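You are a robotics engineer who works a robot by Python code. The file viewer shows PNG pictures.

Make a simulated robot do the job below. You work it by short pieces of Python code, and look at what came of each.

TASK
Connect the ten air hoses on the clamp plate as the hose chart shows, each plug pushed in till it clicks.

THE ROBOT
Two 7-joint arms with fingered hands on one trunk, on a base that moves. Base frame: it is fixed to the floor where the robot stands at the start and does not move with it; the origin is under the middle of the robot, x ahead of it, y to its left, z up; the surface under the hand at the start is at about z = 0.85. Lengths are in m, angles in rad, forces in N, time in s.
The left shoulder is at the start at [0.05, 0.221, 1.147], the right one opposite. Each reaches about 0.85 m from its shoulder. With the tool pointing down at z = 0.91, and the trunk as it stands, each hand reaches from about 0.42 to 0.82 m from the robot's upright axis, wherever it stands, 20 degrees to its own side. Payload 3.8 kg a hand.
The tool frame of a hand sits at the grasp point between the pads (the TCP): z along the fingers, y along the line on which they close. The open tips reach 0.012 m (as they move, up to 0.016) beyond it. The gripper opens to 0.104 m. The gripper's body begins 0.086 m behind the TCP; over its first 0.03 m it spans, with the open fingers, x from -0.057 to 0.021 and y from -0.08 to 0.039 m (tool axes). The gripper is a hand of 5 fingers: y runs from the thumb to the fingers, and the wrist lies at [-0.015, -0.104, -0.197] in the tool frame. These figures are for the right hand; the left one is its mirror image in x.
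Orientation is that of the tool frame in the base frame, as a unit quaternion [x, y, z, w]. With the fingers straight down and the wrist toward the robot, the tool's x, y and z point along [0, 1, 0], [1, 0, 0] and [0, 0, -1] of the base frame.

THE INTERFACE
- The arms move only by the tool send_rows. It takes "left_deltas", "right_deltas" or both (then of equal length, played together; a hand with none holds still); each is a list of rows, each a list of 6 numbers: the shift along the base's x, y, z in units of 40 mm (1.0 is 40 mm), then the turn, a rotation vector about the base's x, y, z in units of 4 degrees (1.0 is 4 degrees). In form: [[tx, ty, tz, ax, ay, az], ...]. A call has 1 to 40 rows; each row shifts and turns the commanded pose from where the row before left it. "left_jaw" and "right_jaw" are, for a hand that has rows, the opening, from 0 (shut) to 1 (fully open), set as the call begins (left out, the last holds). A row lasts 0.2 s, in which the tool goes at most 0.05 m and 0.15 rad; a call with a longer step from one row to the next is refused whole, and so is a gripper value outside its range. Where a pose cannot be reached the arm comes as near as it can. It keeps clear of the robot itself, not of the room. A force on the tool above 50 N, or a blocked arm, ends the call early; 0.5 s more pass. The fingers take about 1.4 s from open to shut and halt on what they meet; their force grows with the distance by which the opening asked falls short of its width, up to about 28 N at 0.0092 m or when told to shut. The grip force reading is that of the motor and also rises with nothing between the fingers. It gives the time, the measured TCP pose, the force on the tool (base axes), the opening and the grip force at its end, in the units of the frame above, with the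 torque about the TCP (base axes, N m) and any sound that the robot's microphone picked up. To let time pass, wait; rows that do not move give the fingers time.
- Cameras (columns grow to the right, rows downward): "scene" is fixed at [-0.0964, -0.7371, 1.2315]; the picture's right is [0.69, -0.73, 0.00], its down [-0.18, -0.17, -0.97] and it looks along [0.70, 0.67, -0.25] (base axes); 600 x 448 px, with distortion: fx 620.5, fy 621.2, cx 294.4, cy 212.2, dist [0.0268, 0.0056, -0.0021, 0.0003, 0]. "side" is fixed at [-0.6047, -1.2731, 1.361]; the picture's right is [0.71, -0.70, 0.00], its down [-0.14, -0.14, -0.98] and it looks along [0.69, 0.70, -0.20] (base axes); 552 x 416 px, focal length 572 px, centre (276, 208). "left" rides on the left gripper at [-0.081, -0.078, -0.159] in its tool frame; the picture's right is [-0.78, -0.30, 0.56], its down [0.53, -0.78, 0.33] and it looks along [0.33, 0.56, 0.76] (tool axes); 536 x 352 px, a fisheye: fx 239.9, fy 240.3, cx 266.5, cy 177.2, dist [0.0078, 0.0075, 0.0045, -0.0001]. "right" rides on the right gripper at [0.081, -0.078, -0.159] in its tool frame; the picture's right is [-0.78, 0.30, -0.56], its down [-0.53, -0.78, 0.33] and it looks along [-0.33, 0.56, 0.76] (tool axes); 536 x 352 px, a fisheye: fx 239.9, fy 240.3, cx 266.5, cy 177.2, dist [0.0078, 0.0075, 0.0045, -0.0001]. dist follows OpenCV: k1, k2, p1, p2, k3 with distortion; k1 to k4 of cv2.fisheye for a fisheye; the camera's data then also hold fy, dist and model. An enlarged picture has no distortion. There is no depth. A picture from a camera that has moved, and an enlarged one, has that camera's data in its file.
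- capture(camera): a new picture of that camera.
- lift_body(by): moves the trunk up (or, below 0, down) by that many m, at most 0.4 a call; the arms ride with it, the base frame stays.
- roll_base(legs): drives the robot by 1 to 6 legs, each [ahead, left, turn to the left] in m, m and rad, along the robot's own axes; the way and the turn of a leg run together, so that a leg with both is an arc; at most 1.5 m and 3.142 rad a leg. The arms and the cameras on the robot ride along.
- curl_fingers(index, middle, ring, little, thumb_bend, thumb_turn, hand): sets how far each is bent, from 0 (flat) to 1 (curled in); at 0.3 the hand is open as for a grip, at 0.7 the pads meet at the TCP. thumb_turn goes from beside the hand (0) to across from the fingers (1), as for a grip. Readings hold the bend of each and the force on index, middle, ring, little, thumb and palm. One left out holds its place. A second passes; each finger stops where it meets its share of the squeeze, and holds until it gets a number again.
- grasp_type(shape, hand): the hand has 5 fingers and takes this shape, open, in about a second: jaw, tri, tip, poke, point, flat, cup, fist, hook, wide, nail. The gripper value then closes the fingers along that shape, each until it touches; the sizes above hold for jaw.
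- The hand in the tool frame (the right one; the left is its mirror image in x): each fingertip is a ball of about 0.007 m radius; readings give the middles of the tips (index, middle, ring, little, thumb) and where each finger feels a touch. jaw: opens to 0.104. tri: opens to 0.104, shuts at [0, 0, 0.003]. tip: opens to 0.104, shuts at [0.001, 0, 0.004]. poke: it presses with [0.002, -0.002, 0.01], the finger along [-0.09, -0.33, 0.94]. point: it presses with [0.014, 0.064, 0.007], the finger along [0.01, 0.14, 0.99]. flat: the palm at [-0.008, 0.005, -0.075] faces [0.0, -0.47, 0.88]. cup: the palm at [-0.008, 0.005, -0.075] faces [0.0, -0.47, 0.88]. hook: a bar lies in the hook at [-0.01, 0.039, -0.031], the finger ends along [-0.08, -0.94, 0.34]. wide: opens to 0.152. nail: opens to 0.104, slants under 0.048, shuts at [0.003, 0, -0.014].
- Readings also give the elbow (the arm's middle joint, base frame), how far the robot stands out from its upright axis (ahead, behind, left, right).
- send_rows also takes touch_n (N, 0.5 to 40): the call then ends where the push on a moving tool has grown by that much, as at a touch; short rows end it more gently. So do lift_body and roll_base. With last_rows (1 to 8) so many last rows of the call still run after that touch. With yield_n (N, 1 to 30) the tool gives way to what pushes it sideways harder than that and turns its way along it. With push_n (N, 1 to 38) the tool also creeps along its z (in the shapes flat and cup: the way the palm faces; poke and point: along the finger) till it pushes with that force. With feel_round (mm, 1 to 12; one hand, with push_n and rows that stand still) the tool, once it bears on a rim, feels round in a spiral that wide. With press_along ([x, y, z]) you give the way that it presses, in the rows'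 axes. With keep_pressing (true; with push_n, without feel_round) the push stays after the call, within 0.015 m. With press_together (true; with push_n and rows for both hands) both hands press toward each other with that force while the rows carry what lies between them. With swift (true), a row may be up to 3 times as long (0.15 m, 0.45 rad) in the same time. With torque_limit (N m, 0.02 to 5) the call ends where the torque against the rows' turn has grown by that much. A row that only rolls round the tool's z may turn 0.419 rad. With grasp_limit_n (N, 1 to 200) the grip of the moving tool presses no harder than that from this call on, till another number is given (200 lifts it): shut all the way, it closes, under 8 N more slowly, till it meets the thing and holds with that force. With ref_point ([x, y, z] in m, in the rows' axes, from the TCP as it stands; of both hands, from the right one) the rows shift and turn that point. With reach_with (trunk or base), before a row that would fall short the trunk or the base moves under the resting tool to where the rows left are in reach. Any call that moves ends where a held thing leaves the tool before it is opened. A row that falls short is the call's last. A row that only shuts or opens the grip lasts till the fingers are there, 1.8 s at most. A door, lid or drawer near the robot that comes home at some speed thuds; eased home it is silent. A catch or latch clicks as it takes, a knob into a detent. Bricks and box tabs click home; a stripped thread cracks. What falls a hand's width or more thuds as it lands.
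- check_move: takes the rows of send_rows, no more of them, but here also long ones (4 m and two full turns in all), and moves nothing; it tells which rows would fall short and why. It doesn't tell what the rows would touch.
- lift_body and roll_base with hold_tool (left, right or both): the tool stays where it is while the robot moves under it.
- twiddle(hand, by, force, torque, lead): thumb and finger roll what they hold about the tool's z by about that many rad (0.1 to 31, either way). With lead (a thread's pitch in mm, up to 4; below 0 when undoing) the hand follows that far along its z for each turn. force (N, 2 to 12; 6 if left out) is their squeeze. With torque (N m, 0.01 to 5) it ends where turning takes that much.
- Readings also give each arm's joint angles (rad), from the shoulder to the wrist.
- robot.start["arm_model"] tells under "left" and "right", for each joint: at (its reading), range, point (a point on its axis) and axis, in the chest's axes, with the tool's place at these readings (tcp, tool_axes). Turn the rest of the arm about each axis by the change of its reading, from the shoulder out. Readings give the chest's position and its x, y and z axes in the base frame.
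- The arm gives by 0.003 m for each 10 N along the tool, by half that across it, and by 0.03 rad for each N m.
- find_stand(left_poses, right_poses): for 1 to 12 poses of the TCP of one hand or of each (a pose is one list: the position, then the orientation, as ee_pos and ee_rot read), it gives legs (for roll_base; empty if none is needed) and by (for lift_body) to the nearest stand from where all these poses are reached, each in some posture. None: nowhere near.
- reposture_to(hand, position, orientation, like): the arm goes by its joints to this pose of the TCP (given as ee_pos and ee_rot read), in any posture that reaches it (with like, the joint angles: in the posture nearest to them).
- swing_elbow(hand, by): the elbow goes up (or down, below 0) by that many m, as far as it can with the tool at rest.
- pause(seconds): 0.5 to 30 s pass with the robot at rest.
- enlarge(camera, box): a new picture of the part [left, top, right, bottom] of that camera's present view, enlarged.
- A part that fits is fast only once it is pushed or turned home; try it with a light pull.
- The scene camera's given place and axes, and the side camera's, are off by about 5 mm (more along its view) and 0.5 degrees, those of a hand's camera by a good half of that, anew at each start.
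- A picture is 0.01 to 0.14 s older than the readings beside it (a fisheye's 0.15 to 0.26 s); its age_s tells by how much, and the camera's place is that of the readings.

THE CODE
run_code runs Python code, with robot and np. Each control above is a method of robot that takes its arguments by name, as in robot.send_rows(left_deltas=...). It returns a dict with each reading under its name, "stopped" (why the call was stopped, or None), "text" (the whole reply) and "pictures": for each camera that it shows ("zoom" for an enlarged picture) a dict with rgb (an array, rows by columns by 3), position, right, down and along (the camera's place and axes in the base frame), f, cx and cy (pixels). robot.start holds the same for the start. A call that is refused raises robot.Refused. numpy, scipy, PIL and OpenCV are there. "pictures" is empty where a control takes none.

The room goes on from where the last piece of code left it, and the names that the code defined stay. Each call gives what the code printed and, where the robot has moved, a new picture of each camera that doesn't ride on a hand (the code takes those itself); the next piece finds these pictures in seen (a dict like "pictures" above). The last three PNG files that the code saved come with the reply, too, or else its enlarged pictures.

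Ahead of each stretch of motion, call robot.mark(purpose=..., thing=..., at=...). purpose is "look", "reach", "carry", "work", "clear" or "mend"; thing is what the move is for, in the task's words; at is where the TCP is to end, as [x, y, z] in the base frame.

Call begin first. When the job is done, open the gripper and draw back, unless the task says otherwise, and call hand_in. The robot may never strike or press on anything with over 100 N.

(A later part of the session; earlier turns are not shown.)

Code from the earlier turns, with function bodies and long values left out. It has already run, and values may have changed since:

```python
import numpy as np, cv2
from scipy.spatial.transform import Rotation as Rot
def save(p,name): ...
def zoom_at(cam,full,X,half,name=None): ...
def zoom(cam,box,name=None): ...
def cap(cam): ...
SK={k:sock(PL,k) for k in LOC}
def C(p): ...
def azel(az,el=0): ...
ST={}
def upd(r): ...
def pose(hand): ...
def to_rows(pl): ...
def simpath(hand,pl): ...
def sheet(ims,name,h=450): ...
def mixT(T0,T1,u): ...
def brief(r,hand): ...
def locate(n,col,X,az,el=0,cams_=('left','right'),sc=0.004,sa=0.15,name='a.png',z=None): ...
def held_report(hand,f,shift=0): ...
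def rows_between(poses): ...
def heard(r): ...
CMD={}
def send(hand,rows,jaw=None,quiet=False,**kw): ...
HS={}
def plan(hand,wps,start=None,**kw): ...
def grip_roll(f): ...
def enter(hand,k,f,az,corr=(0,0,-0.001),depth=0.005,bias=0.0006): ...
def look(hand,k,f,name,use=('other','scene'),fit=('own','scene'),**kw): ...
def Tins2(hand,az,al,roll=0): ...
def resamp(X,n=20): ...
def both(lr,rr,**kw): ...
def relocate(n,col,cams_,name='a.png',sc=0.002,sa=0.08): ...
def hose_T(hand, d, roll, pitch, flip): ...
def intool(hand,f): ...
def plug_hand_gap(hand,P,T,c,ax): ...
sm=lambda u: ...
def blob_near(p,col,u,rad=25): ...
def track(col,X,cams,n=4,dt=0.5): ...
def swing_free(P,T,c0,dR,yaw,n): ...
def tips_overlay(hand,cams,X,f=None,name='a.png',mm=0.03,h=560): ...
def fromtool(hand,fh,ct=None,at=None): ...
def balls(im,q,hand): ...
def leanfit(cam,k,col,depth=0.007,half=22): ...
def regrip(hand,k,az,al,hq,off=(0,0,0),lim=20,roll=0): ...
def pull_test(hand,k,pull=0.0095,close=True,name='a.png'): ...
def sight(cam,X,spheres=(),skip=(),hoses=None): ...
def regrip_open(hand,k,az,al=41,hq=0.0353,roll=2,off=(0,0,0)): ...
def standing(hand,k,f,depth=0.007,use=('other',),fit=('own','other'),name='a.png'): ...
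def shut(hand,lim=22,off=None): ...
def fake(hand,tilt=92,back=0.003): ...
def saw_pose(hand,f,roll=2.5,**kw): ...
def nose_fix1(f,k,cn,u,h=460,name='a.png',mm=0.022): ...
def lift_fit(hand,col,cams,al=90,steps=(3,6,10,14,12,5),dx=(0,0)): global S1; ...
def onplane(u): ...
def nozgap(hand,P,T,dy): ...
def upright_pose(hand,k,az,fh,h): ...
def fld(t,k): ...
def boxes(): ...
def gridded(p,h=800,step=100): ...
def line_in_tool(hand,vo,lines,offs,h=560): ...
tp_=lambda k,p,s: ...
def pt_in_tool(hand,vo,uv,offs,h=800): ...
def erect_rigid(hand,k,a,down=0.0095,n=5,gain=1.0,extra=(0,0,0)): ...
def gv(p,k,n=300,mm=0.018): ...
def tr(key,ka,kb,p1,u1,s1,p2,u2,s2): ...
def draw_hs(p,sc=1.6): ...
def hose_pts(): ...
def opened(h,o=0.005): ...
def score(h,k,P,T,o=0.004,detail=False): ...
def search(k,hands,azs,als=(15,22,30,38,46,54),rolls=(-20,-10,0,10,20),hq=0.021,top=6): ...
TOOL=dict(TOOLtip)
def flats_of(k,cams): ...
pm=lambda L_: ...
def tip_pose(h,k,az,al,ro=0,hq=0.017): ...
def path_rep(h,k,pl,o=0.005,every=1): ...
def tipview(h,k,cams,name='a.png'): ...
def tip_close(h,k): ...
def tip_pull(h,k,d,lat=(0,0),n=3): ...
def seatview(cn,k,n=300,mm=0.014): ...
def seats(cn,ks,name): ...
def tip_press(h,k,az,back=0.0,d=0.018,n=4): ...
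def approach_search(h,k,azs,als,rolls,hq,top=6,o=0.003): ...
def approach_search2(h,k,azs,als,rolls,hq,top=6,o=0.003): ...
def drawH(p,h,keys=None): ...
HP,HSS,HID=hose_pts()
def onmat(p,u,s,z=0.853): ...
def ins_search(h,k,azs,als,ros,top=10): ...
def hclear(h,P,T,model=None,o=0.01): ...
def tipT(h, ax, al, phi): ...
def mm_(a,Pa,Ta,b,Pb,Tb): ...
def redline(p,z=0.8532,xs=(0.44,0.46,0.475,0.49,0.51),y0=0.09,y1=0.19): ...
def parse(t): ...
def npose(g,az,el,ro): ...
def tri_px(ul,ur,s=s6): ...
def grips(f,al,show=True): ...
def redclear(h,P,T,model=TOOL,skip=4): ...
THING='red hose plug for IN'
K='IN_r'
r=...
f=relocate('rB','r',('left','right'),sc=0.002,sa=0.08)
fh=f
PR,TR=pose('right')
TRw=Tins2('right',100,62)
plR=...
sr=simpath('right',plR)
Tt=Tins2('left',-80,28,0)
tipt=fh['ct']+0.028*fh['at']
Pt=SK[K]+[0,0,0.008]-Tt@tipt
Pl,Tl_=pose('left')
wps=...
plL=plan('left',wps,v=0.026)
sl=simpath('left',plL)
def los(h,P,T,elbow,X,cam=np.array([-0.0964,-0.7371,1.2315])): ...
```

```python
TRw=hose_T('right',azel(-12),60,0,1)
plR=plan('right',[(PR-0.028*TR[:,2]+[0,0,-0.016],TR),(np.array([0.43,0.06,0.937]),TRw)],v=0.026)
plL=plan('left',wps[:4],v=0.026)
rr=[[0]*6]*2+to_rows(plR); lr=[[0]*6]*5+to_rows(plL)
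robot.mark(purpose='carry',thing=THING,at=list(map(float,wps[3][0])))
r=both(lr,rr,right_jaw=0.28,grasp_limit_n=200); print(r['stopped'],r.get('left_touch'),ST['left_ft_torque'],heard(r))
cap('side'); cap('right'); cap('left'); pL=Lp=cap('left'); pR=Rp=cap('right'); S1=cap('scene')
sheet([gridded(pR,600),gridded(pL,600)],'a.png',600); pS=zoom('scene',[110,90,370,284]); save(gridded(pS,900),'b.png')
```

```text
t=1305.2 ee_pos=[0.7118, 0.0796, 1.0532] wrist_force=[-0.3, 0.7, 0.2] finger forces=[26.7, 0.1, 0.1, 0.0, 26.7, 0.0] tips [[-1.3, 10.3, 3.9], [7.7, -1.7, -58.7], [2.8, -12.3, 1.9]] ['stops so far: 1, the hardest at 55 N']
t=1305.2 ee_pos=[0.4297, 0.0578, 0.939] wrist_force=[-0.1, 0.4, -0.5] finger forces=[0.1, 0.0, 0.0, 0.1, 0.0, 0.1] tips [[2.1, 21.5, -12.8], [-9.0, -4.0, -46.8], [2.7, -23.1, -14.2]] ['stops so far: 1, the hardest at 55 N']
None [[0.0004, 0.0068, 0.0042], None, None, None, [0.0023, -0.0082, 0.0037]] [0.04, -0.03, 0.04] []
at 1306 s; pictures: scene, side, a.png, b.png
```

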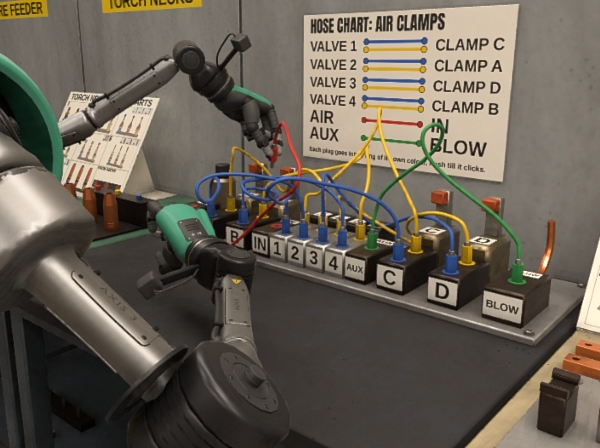

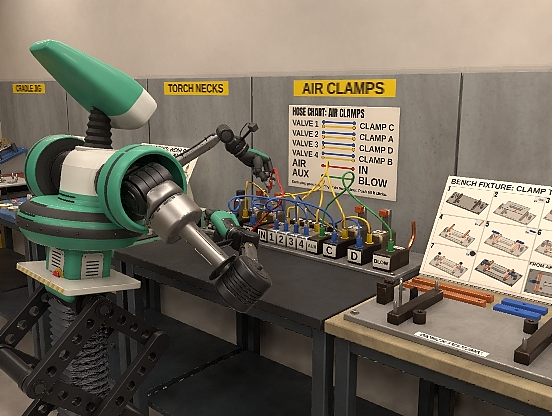

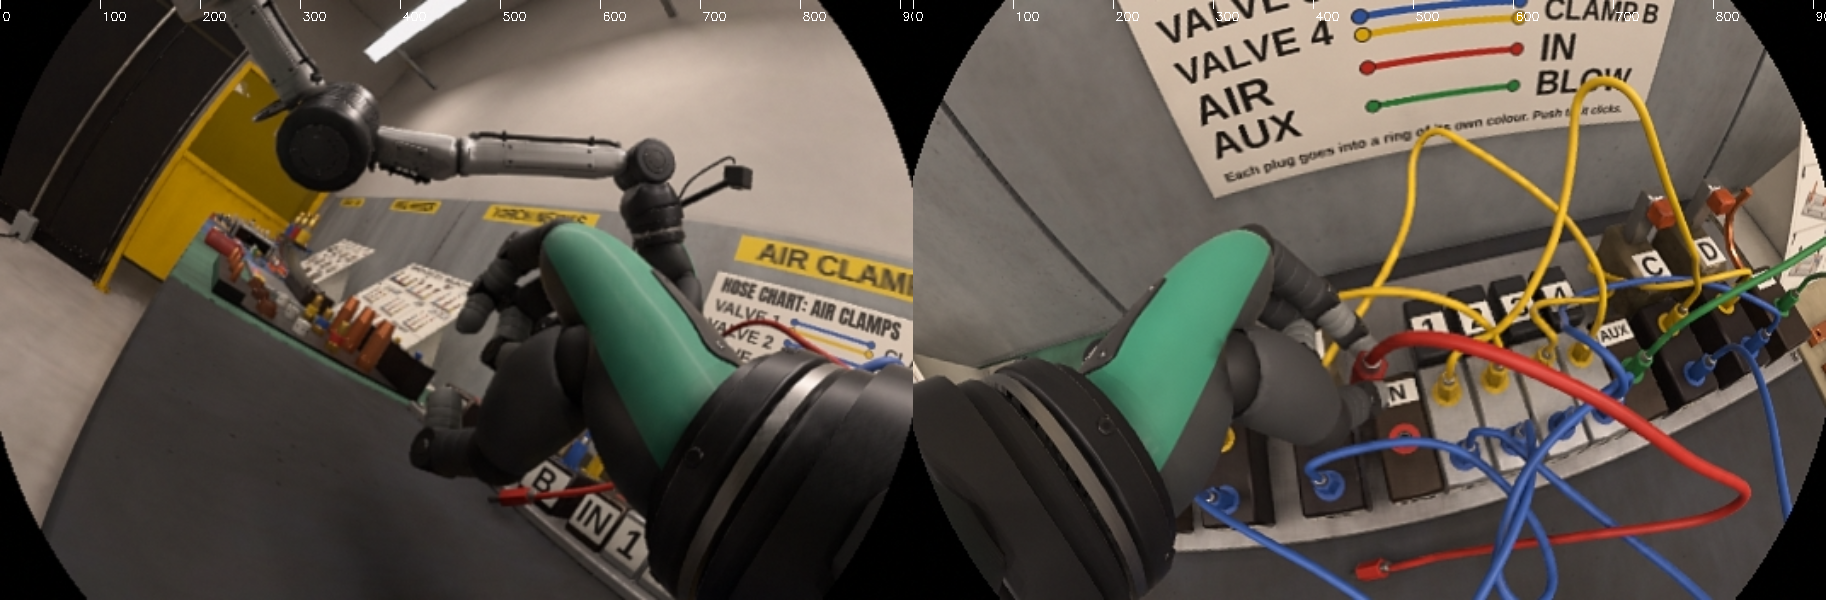

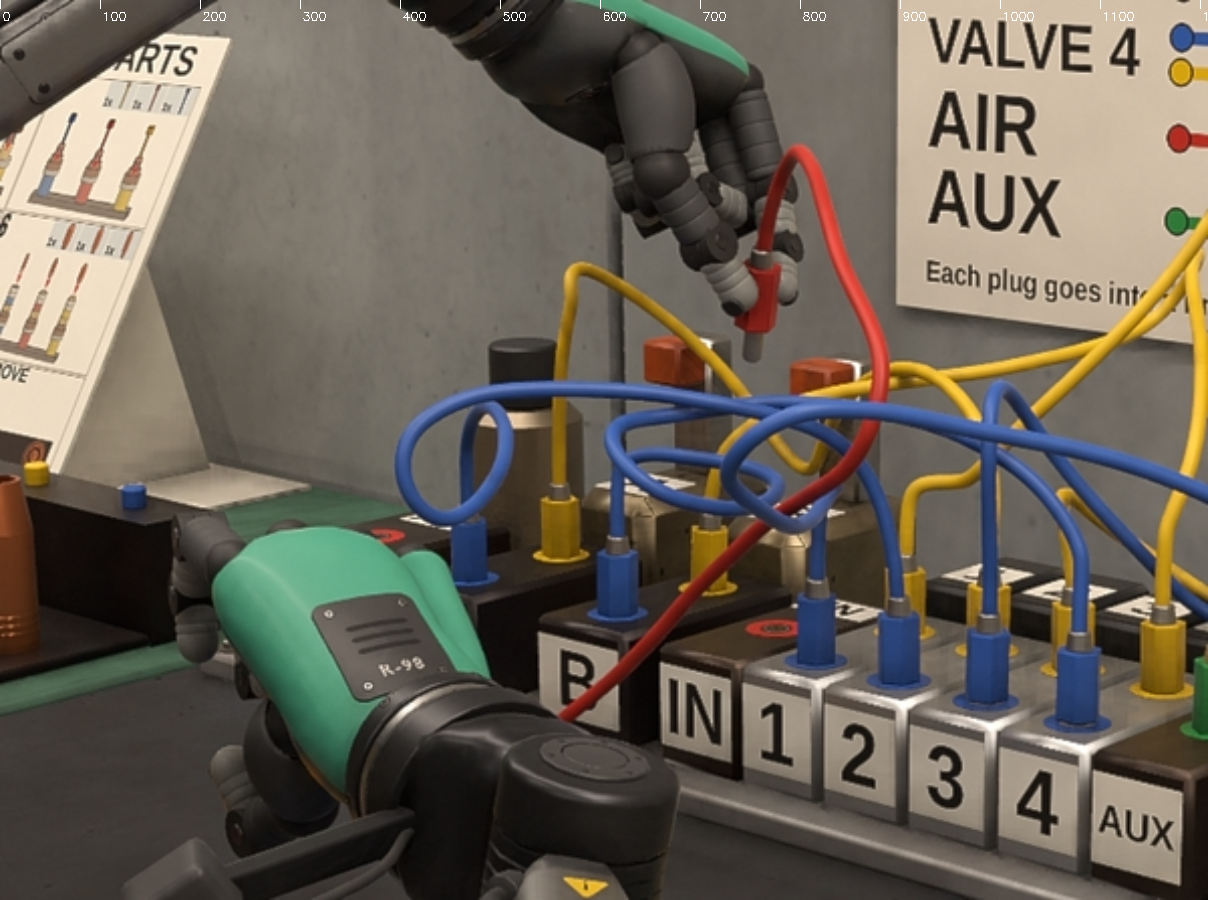

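```python
P,T=pose('left'); c0=P+T@fh['ct']
a0=np.array([0,0.17,-1.]); a0/=np.linalg.norm(a0)
f=locate('rB','r',c0,90,el=-80,cams_=('left','scene'),sc=0.002,sa=0.12); held_report('left',f); print(np.round(np.degrees(f['ax'][:2]),1),grip_roll(f))
save(gridded(pL,1100),'b.png')
```

```text
rB [0.7123 0.0814 1.0465] az 67.8 el -75.4 roll 4 cost -61.9 
[(61.9, [0.0, 0.0, 0.0]), (60.8, [-0.0, -0.0, -0.0]), (60.2, [-0.0, -0.0, 0.0]), (60.1, [-0.0, 0.0, 0.0])]
held: centre [4.6 0.8 5.1] tilt 40.1 side 7.7 alts [(61.9, [0.0, 0.0, 0.0]), (60.8, [-0.0, -0.0, -0.0]), (60.2, [-0.0, -0.0, 0.0]), (60.1, [-0.0, 0.0, 0.0])]
[ 5.5 13.4] -15.963554031995784
at 1306 s; pictures: a.png, b.png
```

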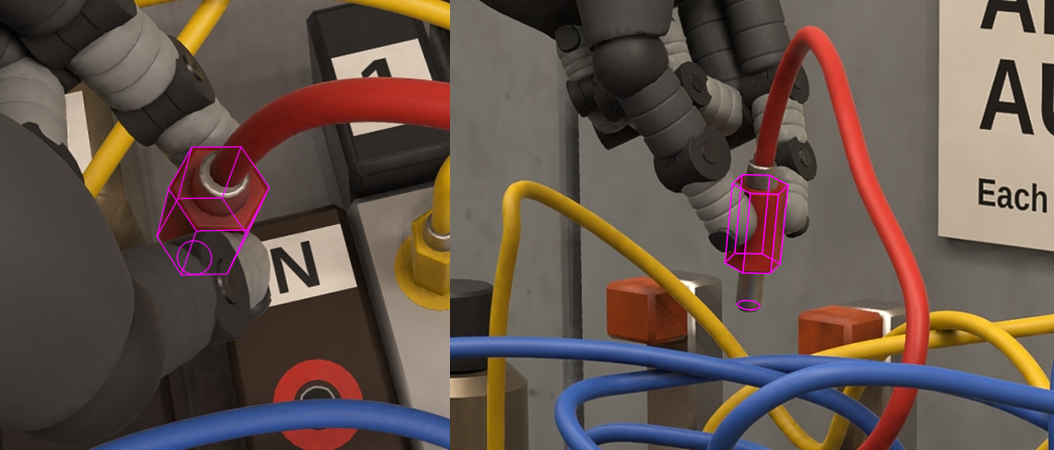

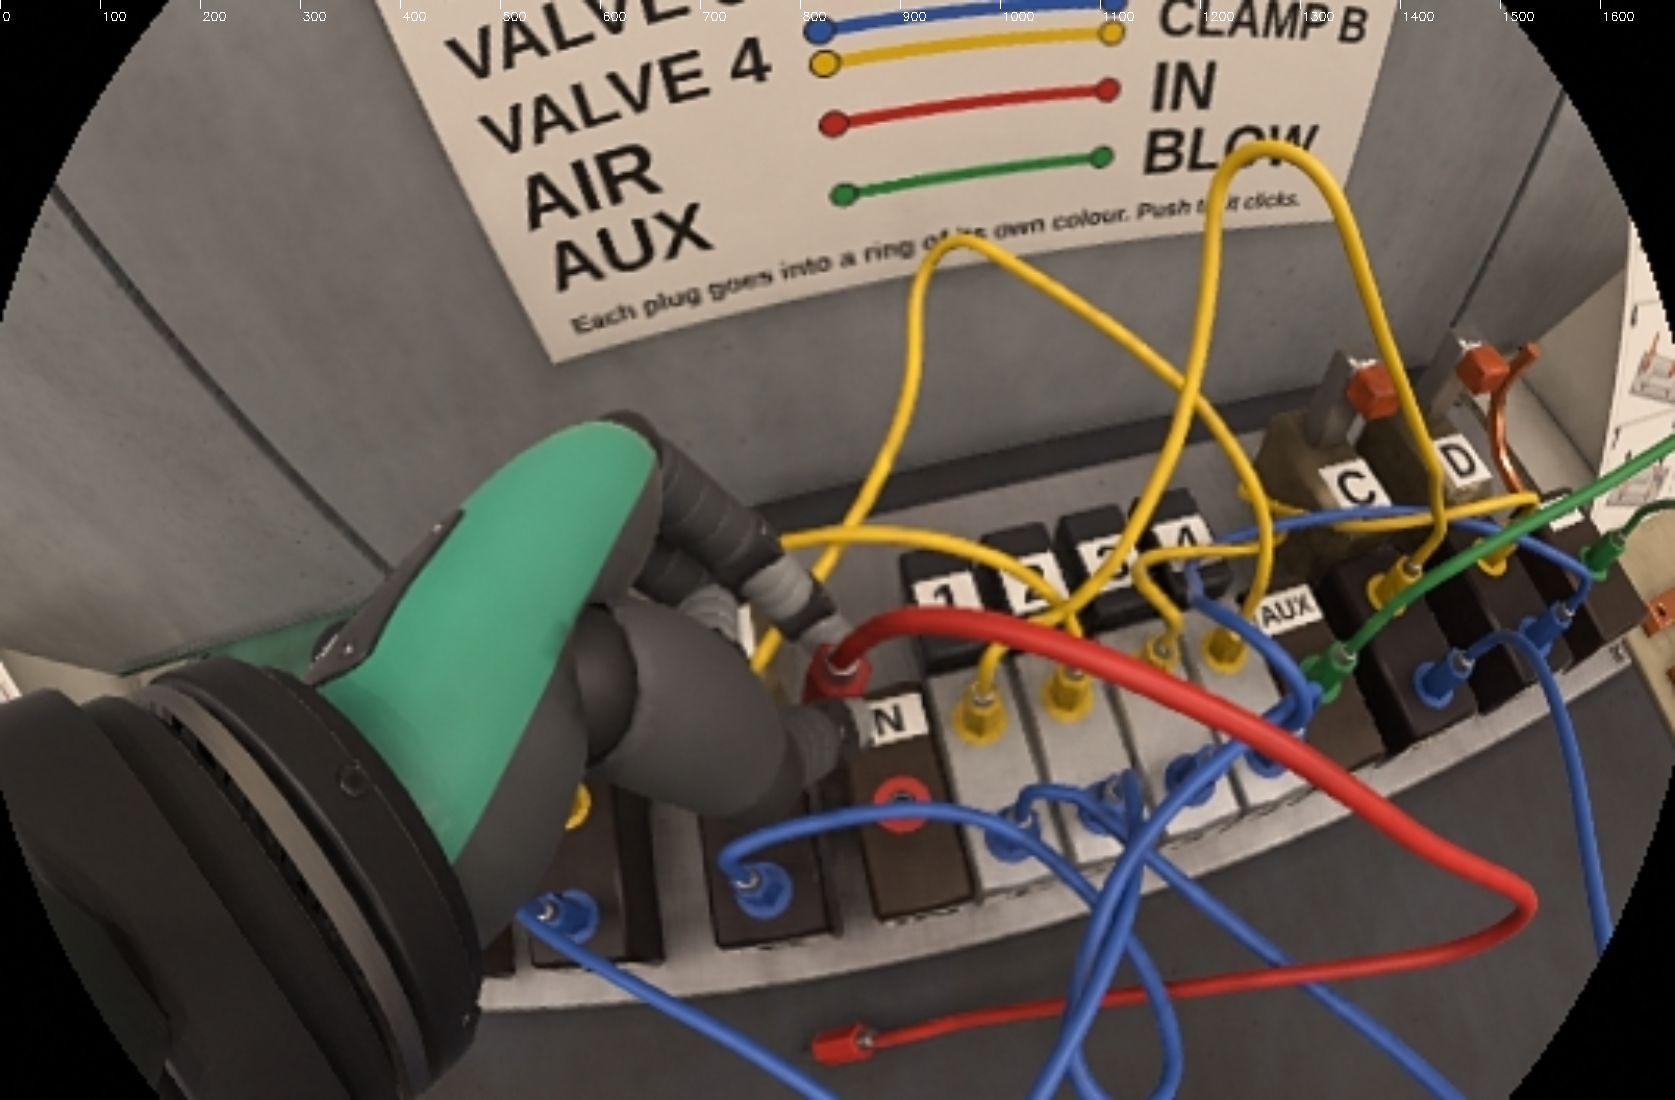

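```python
fh=f; P,T=pose('left')
for al,ro in((28,0),(33,-3),(33,3),(35,-4)):
    Tt=Tins2('left',-80,al,ro); a=Tt@fh['at']; tipt=fh['ct']+0.028*fh['at']; Pt=SK[K]-a*0.011/(-a[2])-Tt@tipt
    print(al,ro,np.round(np.degrees(a[:2]),1),np.round(Pt,3),score('left',K,Pt,Tt,o=0,detail=True),score('left',K,Pt+a*0.016,Tt,o=0,detail=True))
Tt=Tins2('left',-80,33,-3); a=Tt@fh['at']; Pt=SK[K]-a*0.011/(-a[2])-Tt@tipt
pl=plan('left',[(Pt+[0.006,0.003,0.045],Tt),(Pt+[0.001,0,0.012],Tt),(Pt,Tt,0.01)],v=0.02)
for p_,t_ in pl[0]:
    pts=np.array([p_+t_@(fh['ct']+u*fh['at']) for u in(-0.02,0,0.013,0.028)]); print(np.round(p_,3),hclear('left',p_,t_,TOOL),'plug',int(1000*(np.linalg.norm(HP[:,None]-pts[None],axis=2).min()-0.011)))
```

```text
28 0 [ 5.5 13. ] [0.705 0.058 0.956] (np.float64(18.0), {'4Bb': (1.0, 9)}) (np.float64(11.9), {'4Bb': (0.4, 3)})
33 -3 [3.5 7.7] [0.706 0.062 0.957] (np.float64(18.0), {'4Bb': (0.5, 4)}) (np.float64(7.2), {'4Bb': (0.0, 0)})
33 3 [9.3 8.7] [0.701 0.062 0.957] (np.float64(15.8), {'4Bb': (2.3, 7)}) (np.float64(5.6), {'4Bb': (6.3, 6)})
35 -4 [2.8 5.6] [0.707 0.064 0.957] (np.float64(16.0), {'4Bb': (0.3, 4)}) (np.float64(5.6), {})
[0.712 0.078 1.048] ({}, 80) plug 29
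[0.712 0.075 1.035] ({}, 74) plug 19
[0.712 0.07  1.018] ({'4Bb': 24, '4By': 32}, 66) plug 12
[0.711 0.066 1.   ] ({'4Bb': 7, '4By': 24, '2Ay': 35}, 62) plug 10
[0.709 0.064 0.982] ({'4Bb': -5, '1Cb': 33, '1Cy': 37, '4By': 17, '2Ay': 34}, 58) plug 9
[0.707 0.063 0.968] ({'2Ab': 36, '4Bb': -7, '1Cb': 30, '1Cy': 32, '4By': 15, '2Ay': 38}, 44) plug 6
[0.706 0.062 0.96 ] ({'2Ab': 29, '4Bb': -5, '1Cb': 30, '1Cy': 30, '4By': 12}, 37) plug 8
[0.706 0.062 0.957] ({'2Ab': 26, '4Bb': -4, '1Cb': 30, '1Cy': 30, '4By': 11}, 34) plug 9
at 1306 s; pictures: none, as the robot has not moved
```

```python
Tt=Tins2('left',-80,34,-4); a=Tt@fh['at']; Pt=SK[K]-a*0.011/(-a[2])-Tt@tipt
pl=plan('left',[(Pt+[0.012,0.004,0.05],Tt),(Pt+[0.010,0.001,0.012],Tt),(Pt+[0.002,0,0],Tt,0.01)],v=0.02)
print([hclear('left',p_,t_,TOOL)[0].get('4Bb') for p_,t_ in pl[0]],[hclear('left',p_,t_,TOOL)[0].get('4By') for p_,t_ in pl[0]])
robot.mark(purpose='carry',thing=THING,at=list(map(float,Pt)))
r=send('left',to_rows(pl)); print(r['stopped'],r.get('left_touch'),ST['left_ft_torque'])
cap('side'); cap('right'); cap('left'); S1=cap('scene')
f=look('left',K,fh,'a.png',use=('scene',),fit=('own','scene'),sa=0.2,starts=4); print(grip_roll(f))
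pS=zoom('scene',[110,90,370,284]); save(gridded(pS,900),'b.png')
```

```text
[None, None, 25, 10, -1, -10, -8, -6] [None, None, 28, 16, 9, 8, 7, 7]
t=1308.3 ee_pos=[0.7109, 0.0636, 0.9583] wrist_force=[0.0, -0.5, 0.7] finger forces=[25.4, 0.0, 0.0, 0.0, 25.5, 0.0] tips [[-1.4, 10.1, 4.4], [7.7, -1.7, -58.7], [-4.8, -10.8, 1.6]] ['stops so far: 1, the hardest at 55 N']
None [[-0.0014, 0.0069, 0.0037], None, None, None, [-0.0041, -0.0065, 0.0033]] [0.08, 0.02, -0.02]
held: centre [ 1.6 -2.4  5.9] tilt 35.2 side -13.8 alts [(30.1, [0.0, 0.0, 0.0]), (29.9, [0.0, -0.0, -0.0]), (18.1, [1.0, 0.1, -0.3]), (5.1, [-0.2, 0.0, 0.1])]
own shift [0.2 0.6] 708 | tip - socket (mm) [-8.7 -9.3 15.3] lean (deg) [-17.4  -2.2]
21.37209630473214
at 1308 s; pictures: scene, side, a.png, b.png
```

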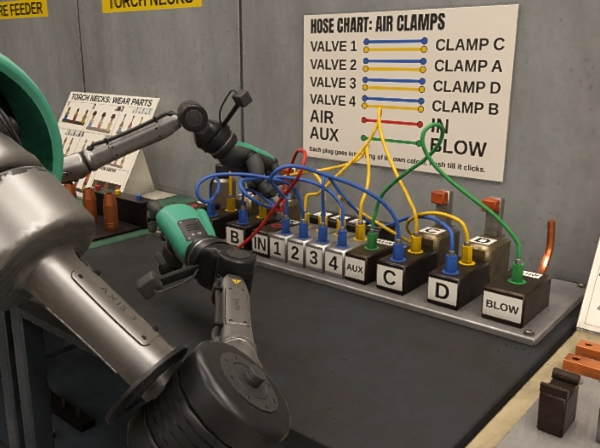

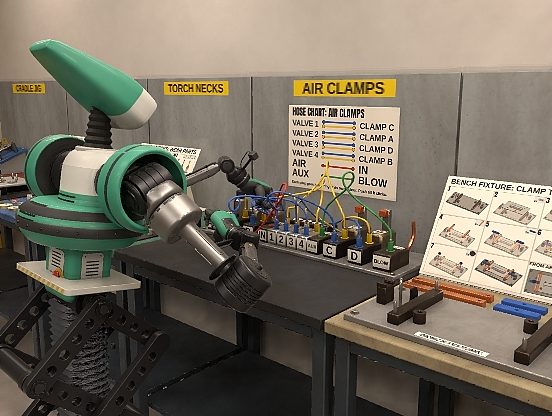

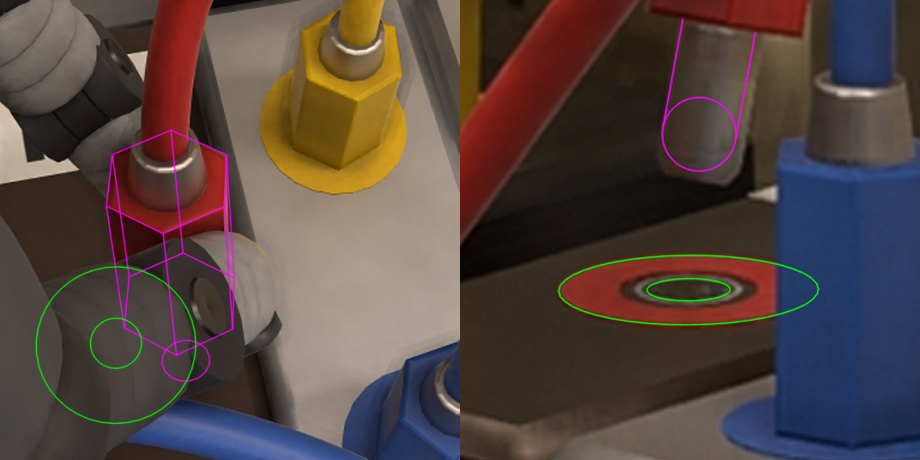

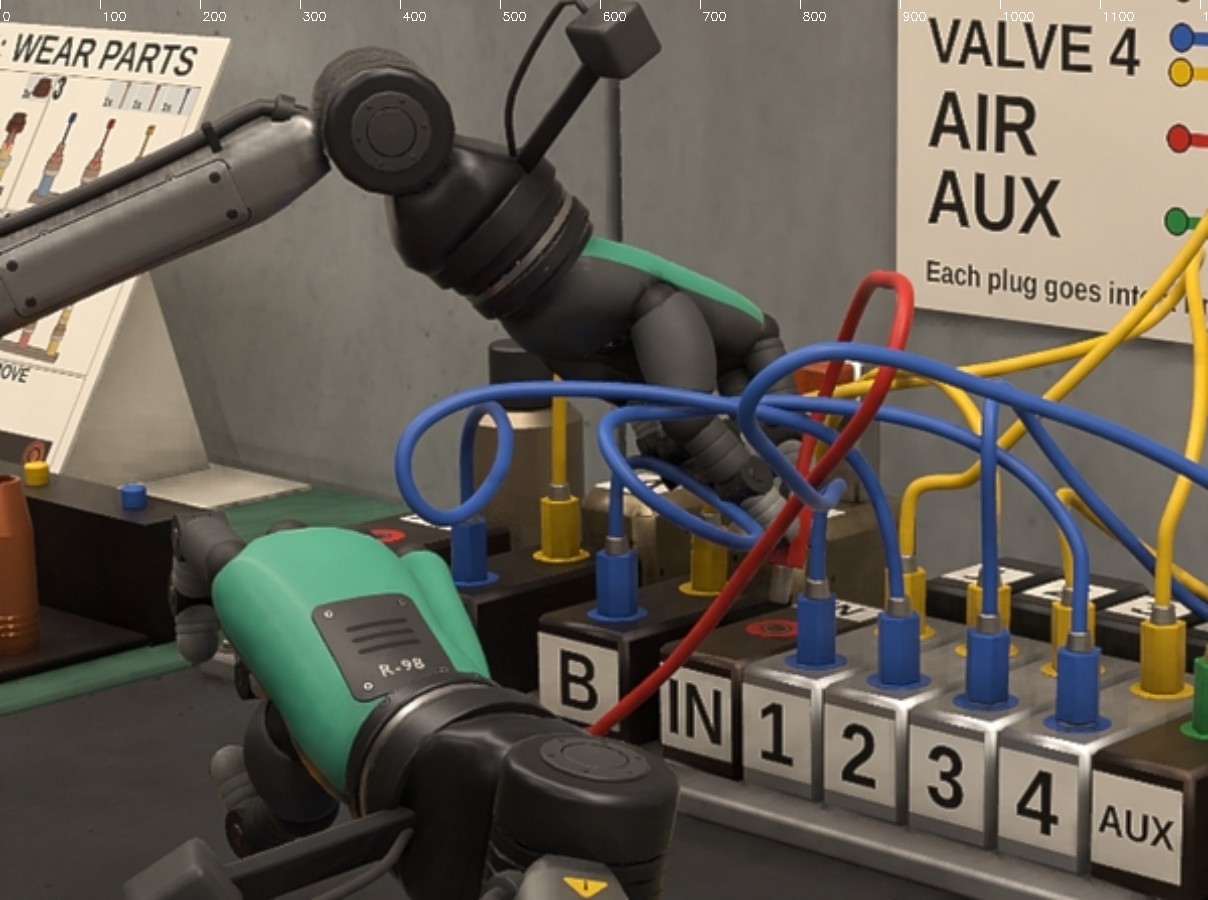

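```python
g=nose_fix1(f,K,'scene',(243,146))
P,T=pose('left'); a=g['ax']; d=SK[K]+0.003*a/(-a[2])-g['tip']; print(np.round(d*1000,1))
for al,ro in((34,-4),(32,0),(32,4),(30,6)):
    Tt=Tins2('left',-80,al,ro); tipt=T.T@(g['tip']-P); a2=Tt@(T.T@a); Pe=SK[K]+0.003*a2-Tt@tipt
    print(al,ro,np.round(np.degrees(a2[:2]),1),np.round(Pe,4),score('left',K,Pe,Tt,o=0,detail=True))
ims=[zoom_at('side',C(cap('side')),SK[K]+[0,0,0.02],34),zoom_at('right',C(cap('right')),SK[K]+[0,0,0.02],30),zoom_at('scene',C(S1),SK[K]+[0,0,0.025],37)]; sheet(ims,'b.png',450)
```

```text
tip - socket [-8.3 -9.4 14. ] cond 0.73
[  7.3   9.3 -17. ]
34 -4 [-17.5  -1.9] [0.7183 0.0728 0.9415] (np.float64(-0.9), {'4Bb': (0.8, 10), '4By': (14.5, 8)})
32 0 [-14.    0.6] [0.7164 0.0713 0.9421] (np.float64(3.1), {'4Bb': (0.4, 5), '4By': (2.3, 3)})
32 4 [-10.2   1.3] [0.7143 0.071  0.9426] (np.float64(6.6), {'4Bb': (0.1, 1)})
30 6 [-8.6  3.6] [0.7134 0.0697 0.9428] (np.float64(8.3), {})
at 1308 s; pictures: a.png, b.png
```

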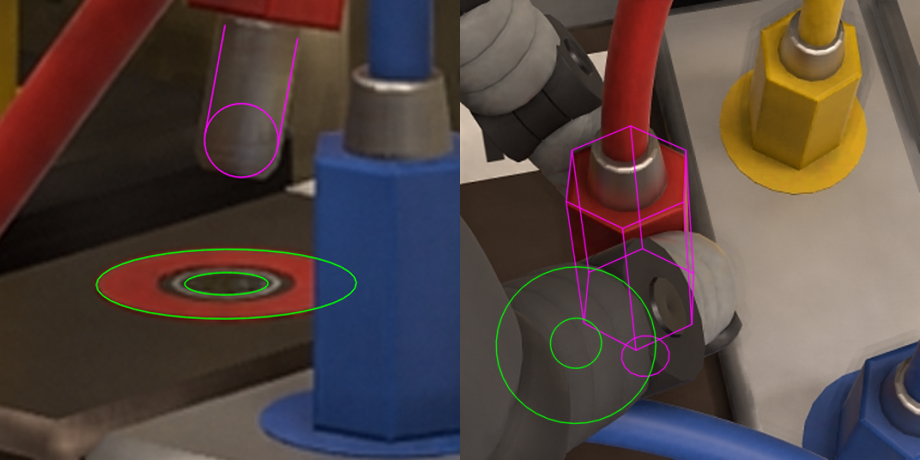

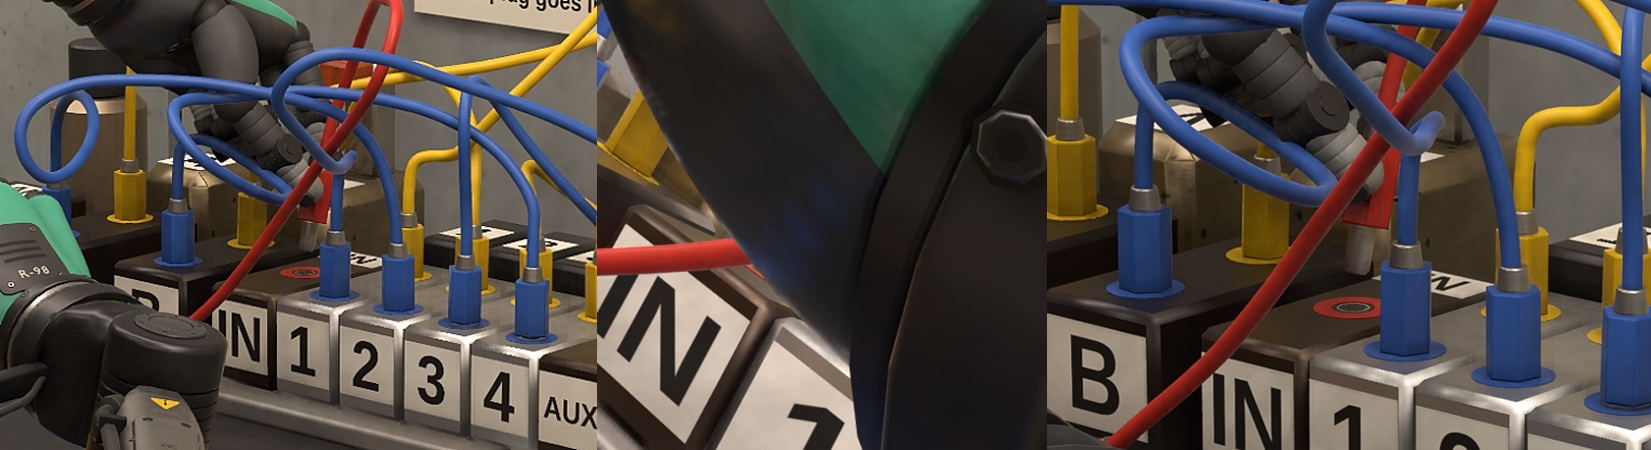

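```python
Tt=Tins2('left',-80,31,5); a2=Tt@(T.T@a); Pe=SK[K]-0.005*a2-Tt@tipt
robot.mark(purpose='carry',thing=THING,at=list(map(float,Pe)))
r=send('left',to_rows(plan('left',[(Pe,Tt)],v=0.005,w=0.05))); print(r['stopped'],r.get('left_touch'),ST['left_ft_torque'])
fh=f; fh['ct']=T.T@(g['c']-P)
cap('side'); cap('right'); cap('left'); S1=cap('scene')
f=look('left',K,fh,'a.png',use=('scene',),fit=('own','scene'),sa=0.15,starts=4); print(grip_roll(f))
```

```text
t=1310.2 ee_pos=[0.7127, 0.0693, 0.9512] wrist_force=[0.4, -1.3, 3.3] finger forces=[25.4, 0.0, 0.0, 0.0, 25.4, 0.0] tips [[-1.4, 10.1, 4.4], [7.7, -1.7, -58.7], [-4.8, -10.8, 1.6]] ['stops so far: 1, the hardest at 55 N']
None [[-0.0013, 0.0077, 0.004], None, None, None, [-0.0044, -0.007, 0.003]] [0.23, 0.11, 0.0]
held: centre [-0.1 -0.5  5.1] tilt 36.8 side -13.1 alts [(32.2, [0.0, 0.0, 0.0]), (32.2, [0.0, -0.0, -0.0]), (31.8, [0.1, 0.0, -0.0]), (31.7, [-0.0, 0.0, -0.0])]
own shift [0.7 0.3] 653 | tip - socket (mm) [-0.7 -0.4  8.6] lean (deg) [-8.8  4.4]
22.5873287542736
at 1310 s; pictures: scene, side, a.png
```

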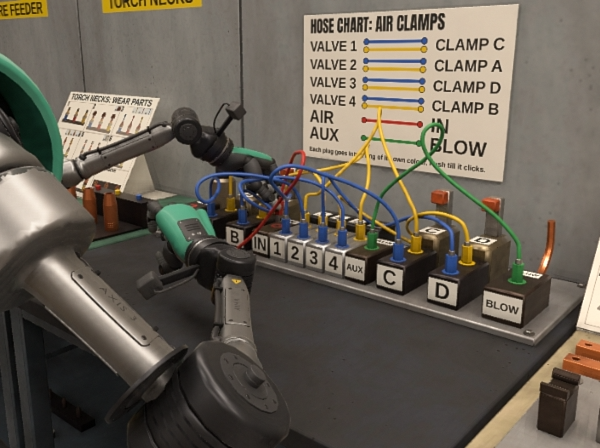

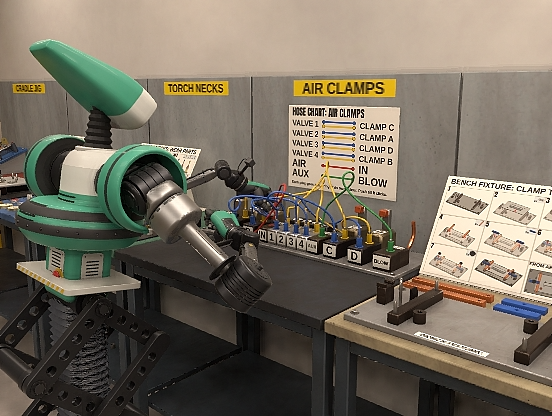

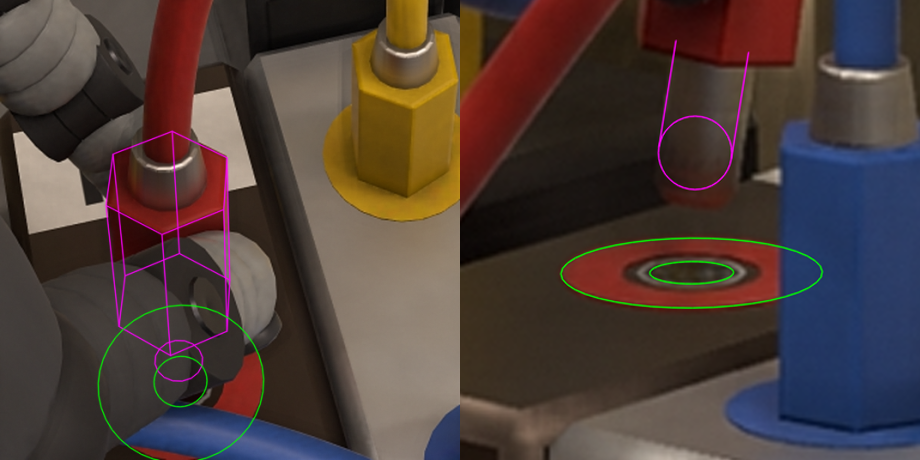

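```python
g=nose_fix1(f,K,'scene',(236,172))
Xb=SK['B_b']+[0.005,-0.01,0.06]
ims=[zoom_at('scene',C(S1),Xb,37),zoom_at('side',C(cap('side')),Xb,34)]; sheet(ims,'b.png',680)
P,T=pose('left'); X,r_=TOOL['left']; W=P+X@T.T
for k_ in('4Bb','4By','2Ab'):
    H=resamp(HS[k_],90); D=np.linalg.norm(H[:,None]-W[None],axis=2)-r_[None]-0.003; i,j=np.unravel_index(D.argmin(),D.shape); print(k_,int(1000*D.min()),np.round(H[i],3),j,np.round(W[j],3),r_[j])
print(ST['left_wrist_force'],ST['left_ft_torque'],ST['left_finger forces'])
```

```text
tip - socket [-0.4 -0.3  6.6] cond 0.72
4Bb -2 [0.691 0.078 0.982] 57 [0.682 0.081 0.977] 0.0104
4By 7 [0.74  0.126 0.973] 29 [0.723 0.119 0.982] 0.009999999999999998
2Ab 15 [0.632 0.146 0.999] 96 [0.642 0.138 1.051] 0.034416666666666665
[0.4, -1.3, 3.3] [0.23, 0.11, 0.0] [25.4, 0.0, 0.0, 0.0, 25.4, 0.0]
at 1310 s; pictures: a.png, b.png
```

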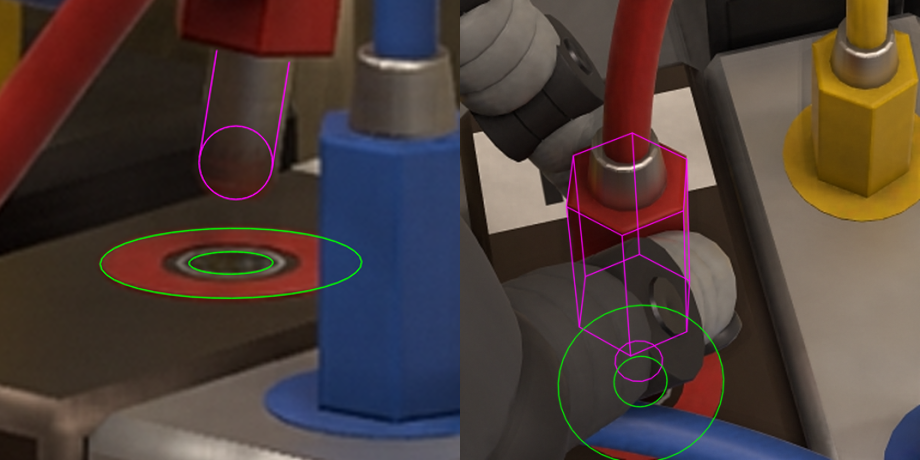

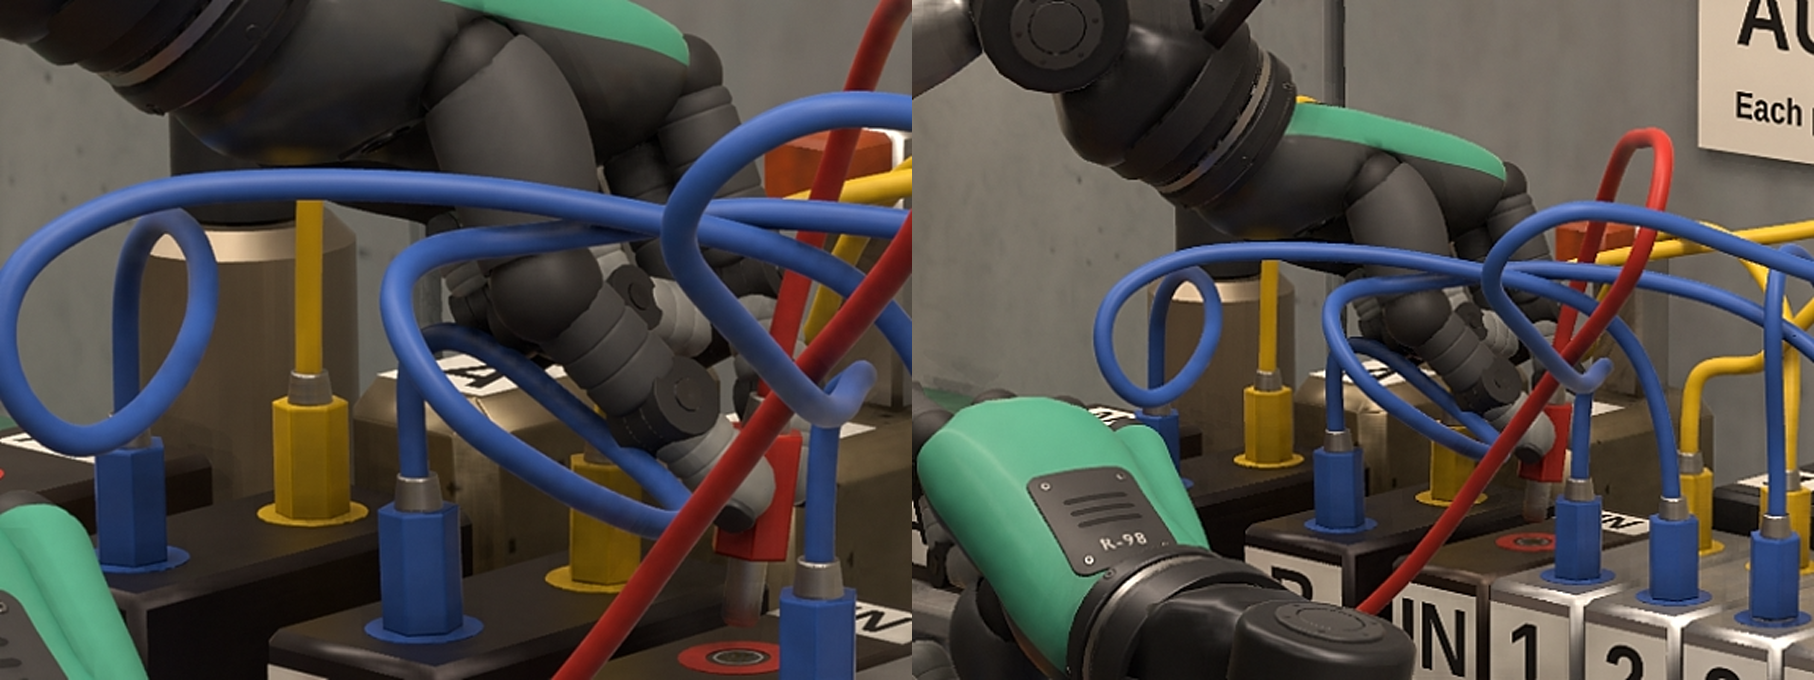

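```python
r=enter('left',K,g,-80,corr=(0,0,0),depth=0.004,bias=0.0); print(r.get('left_touch'),ST['left_ft_torque'],heard(r),np.round(1000*(CMD['left'][0]-pose('left')[0]),1))
fh=f; P,T=pose('left')
cap('side'); cap('right'); cap('left'); S1=cap('scene')
f=look('left',K,fh,'a.png',use=('scene',),fit=('own','scene'),sa=0.12,starts=3); print(grip_roll(f))
```

```text
t=1311.4 ee_pos=[0.7118, 0.0685, 0.9446] wrist_force=[2.2, -3.5, 6.0] finger forces=[25.5, 0.0, 0.0, 0.0, 25.4, 0.0] tips [[-1.4, 10.1, 4.4], [7.7, -1.7, -58.7], [-4.8, -10.8, 1.6]] ['stops so far: 1, the hardest at 55 N']
[[-0.0007, 0.0081, 0.0035], None, None, None, [-0.004, -0.0074, 0.0027]] [0.41, 0.22, -0.03] [] [ 3.1  2.2 -4.5]
held: centre [ 1.3 -0.4  6.8] tilt 35.3 side -13.7 alts [(30.6, [0.0, 0.0, 0.0]), (30.4, [0.0, -0.0, 0.0]), (30.0, [0.0, 0.0, 0.0])]
own shift [ 0.3 -0.1] 701 | tip - socket (mm) [-1.2 -1.  -0.2] lean (deg) [-9.3  3.4]
22.3618600977301
at 1311 s; pictures: scene, side, a.png
```

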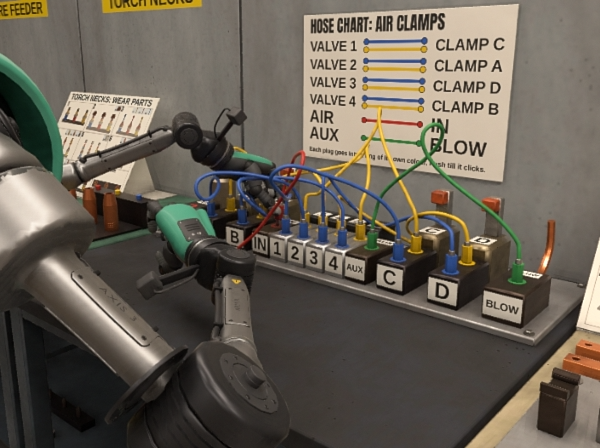

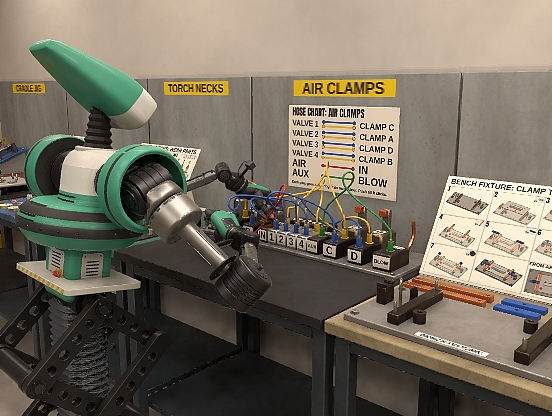

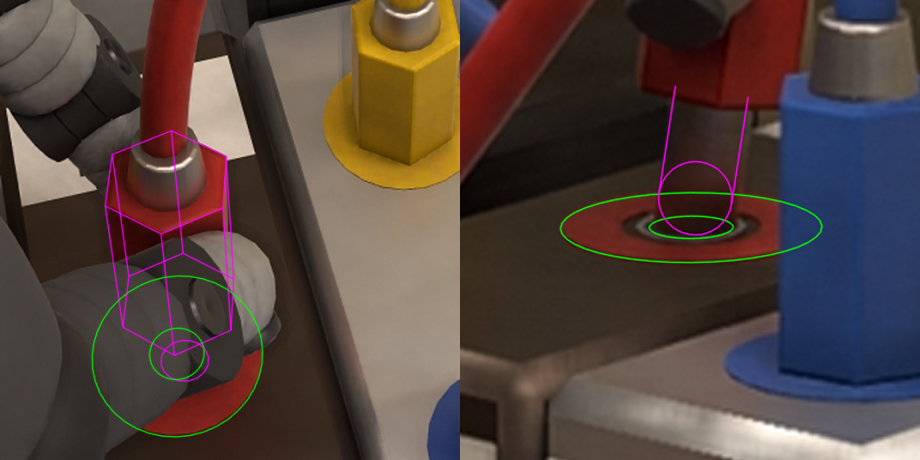

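```python
P,T=pose('left'); Pc,Tc=CMD['left']; tipt=T.T@(f['tip']-P); tipc=Pc+Tc@tipt; print('cmd tip',np.round(1000*(tipc-SK[K]),1), 'rot err',np.round(np.degrees(Rot.from_matrix(T@Tc.T).as_rotvec()),1))
T2=Tins2('left',-88,28,5); tip2=SK[K]+[0.0003,0.0002,-0.0045]; P2=tip2-T2@tipt
print(np.round(P2,4),np.round(np.degrees((T2@f['at'])[:2]),1),score('left',K,P2,T2,o=0,detail=True),np.round(P2+np.array(ST['left_fingertips'])[1:4]@T2.T,3).tolist())
ps=[(Pc,Tc)]+[(tipc+(tip2-tipc)*u-mixT(Tc,T2,u)@tipt,mixT(Tc,T2,u)) for u in(0.3,0.6,0.85,1)]
robot.mark(purpose='work',thing=THING,at=list(map(float,P2)))
r=send('left',rows_between(ps)); print(r.get('left_touch'),ST['left_ft_torque'],heard(r),np.round(1000*(CMD['left'][0]-pose('left')[0]),1))
fh=f; cap('side'); cap('right'); cap('left'); S1=cap('scene')
f=look('left',K,fh,'a.png',use=('scene',),fit=('own','scene'),sa=0.12,starts=3); print(grip_roll(f))
sheet([zoom_at('scene',C(S1),Xb,37)],'b.png',680)
```

```text
cmd tip [ 2.   0.8 -4.8] rot err [ 0.7  0.1 -0.3]
[0.7134 0.0678 0.9403] [-9.   6.8] (np.float64(4.4), {'4Bb': (0.1, 2), '4By': (3.6, 1)}) [[0.706, 0.102, 0.988], [0.704, 0.121, 0.987], [0.702, 0.133, 0.986]]
t=1312.5 ee_pos=[0.7123, 0.0688, 0.9419] wrist_force=[1.3, -1.4, 1.4] finger forces=[26.0, 0.1, 0.1, 0.0, 25.3, 0.0] tips [[-1.4, 10.1, 4.4], [7.7, -1.7, -58.7], [-4.8, -10.8, 1.6]] ['stops so far: 1, the hardest at 55 N']
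[[-0.0016, 0.0078, 0.0039], None, None, None, [-0.0043, -0.0079, 0.0025]] [0.18, 0.06, -0.02] [] [ 1.1 -1.  -1.6]
held: centre [-1.  -0.9  6.4] tilt 35.4 side -10.3 alts [(29.9, [0.0, 0.0, 0.0]), (29.8, [-0.2, -0.0, 0.0]), (29.5, [-0.2, -0.0, 0.0])]
own shift [ 0.5 -0.6] 708 | tip - socket (mm) [ 0.1  0.1 -1.6] lean (deg) [-5.5  7.3]
22.166896524520155
at 1313 s; pictures: scene, side, a.png, b.png
```

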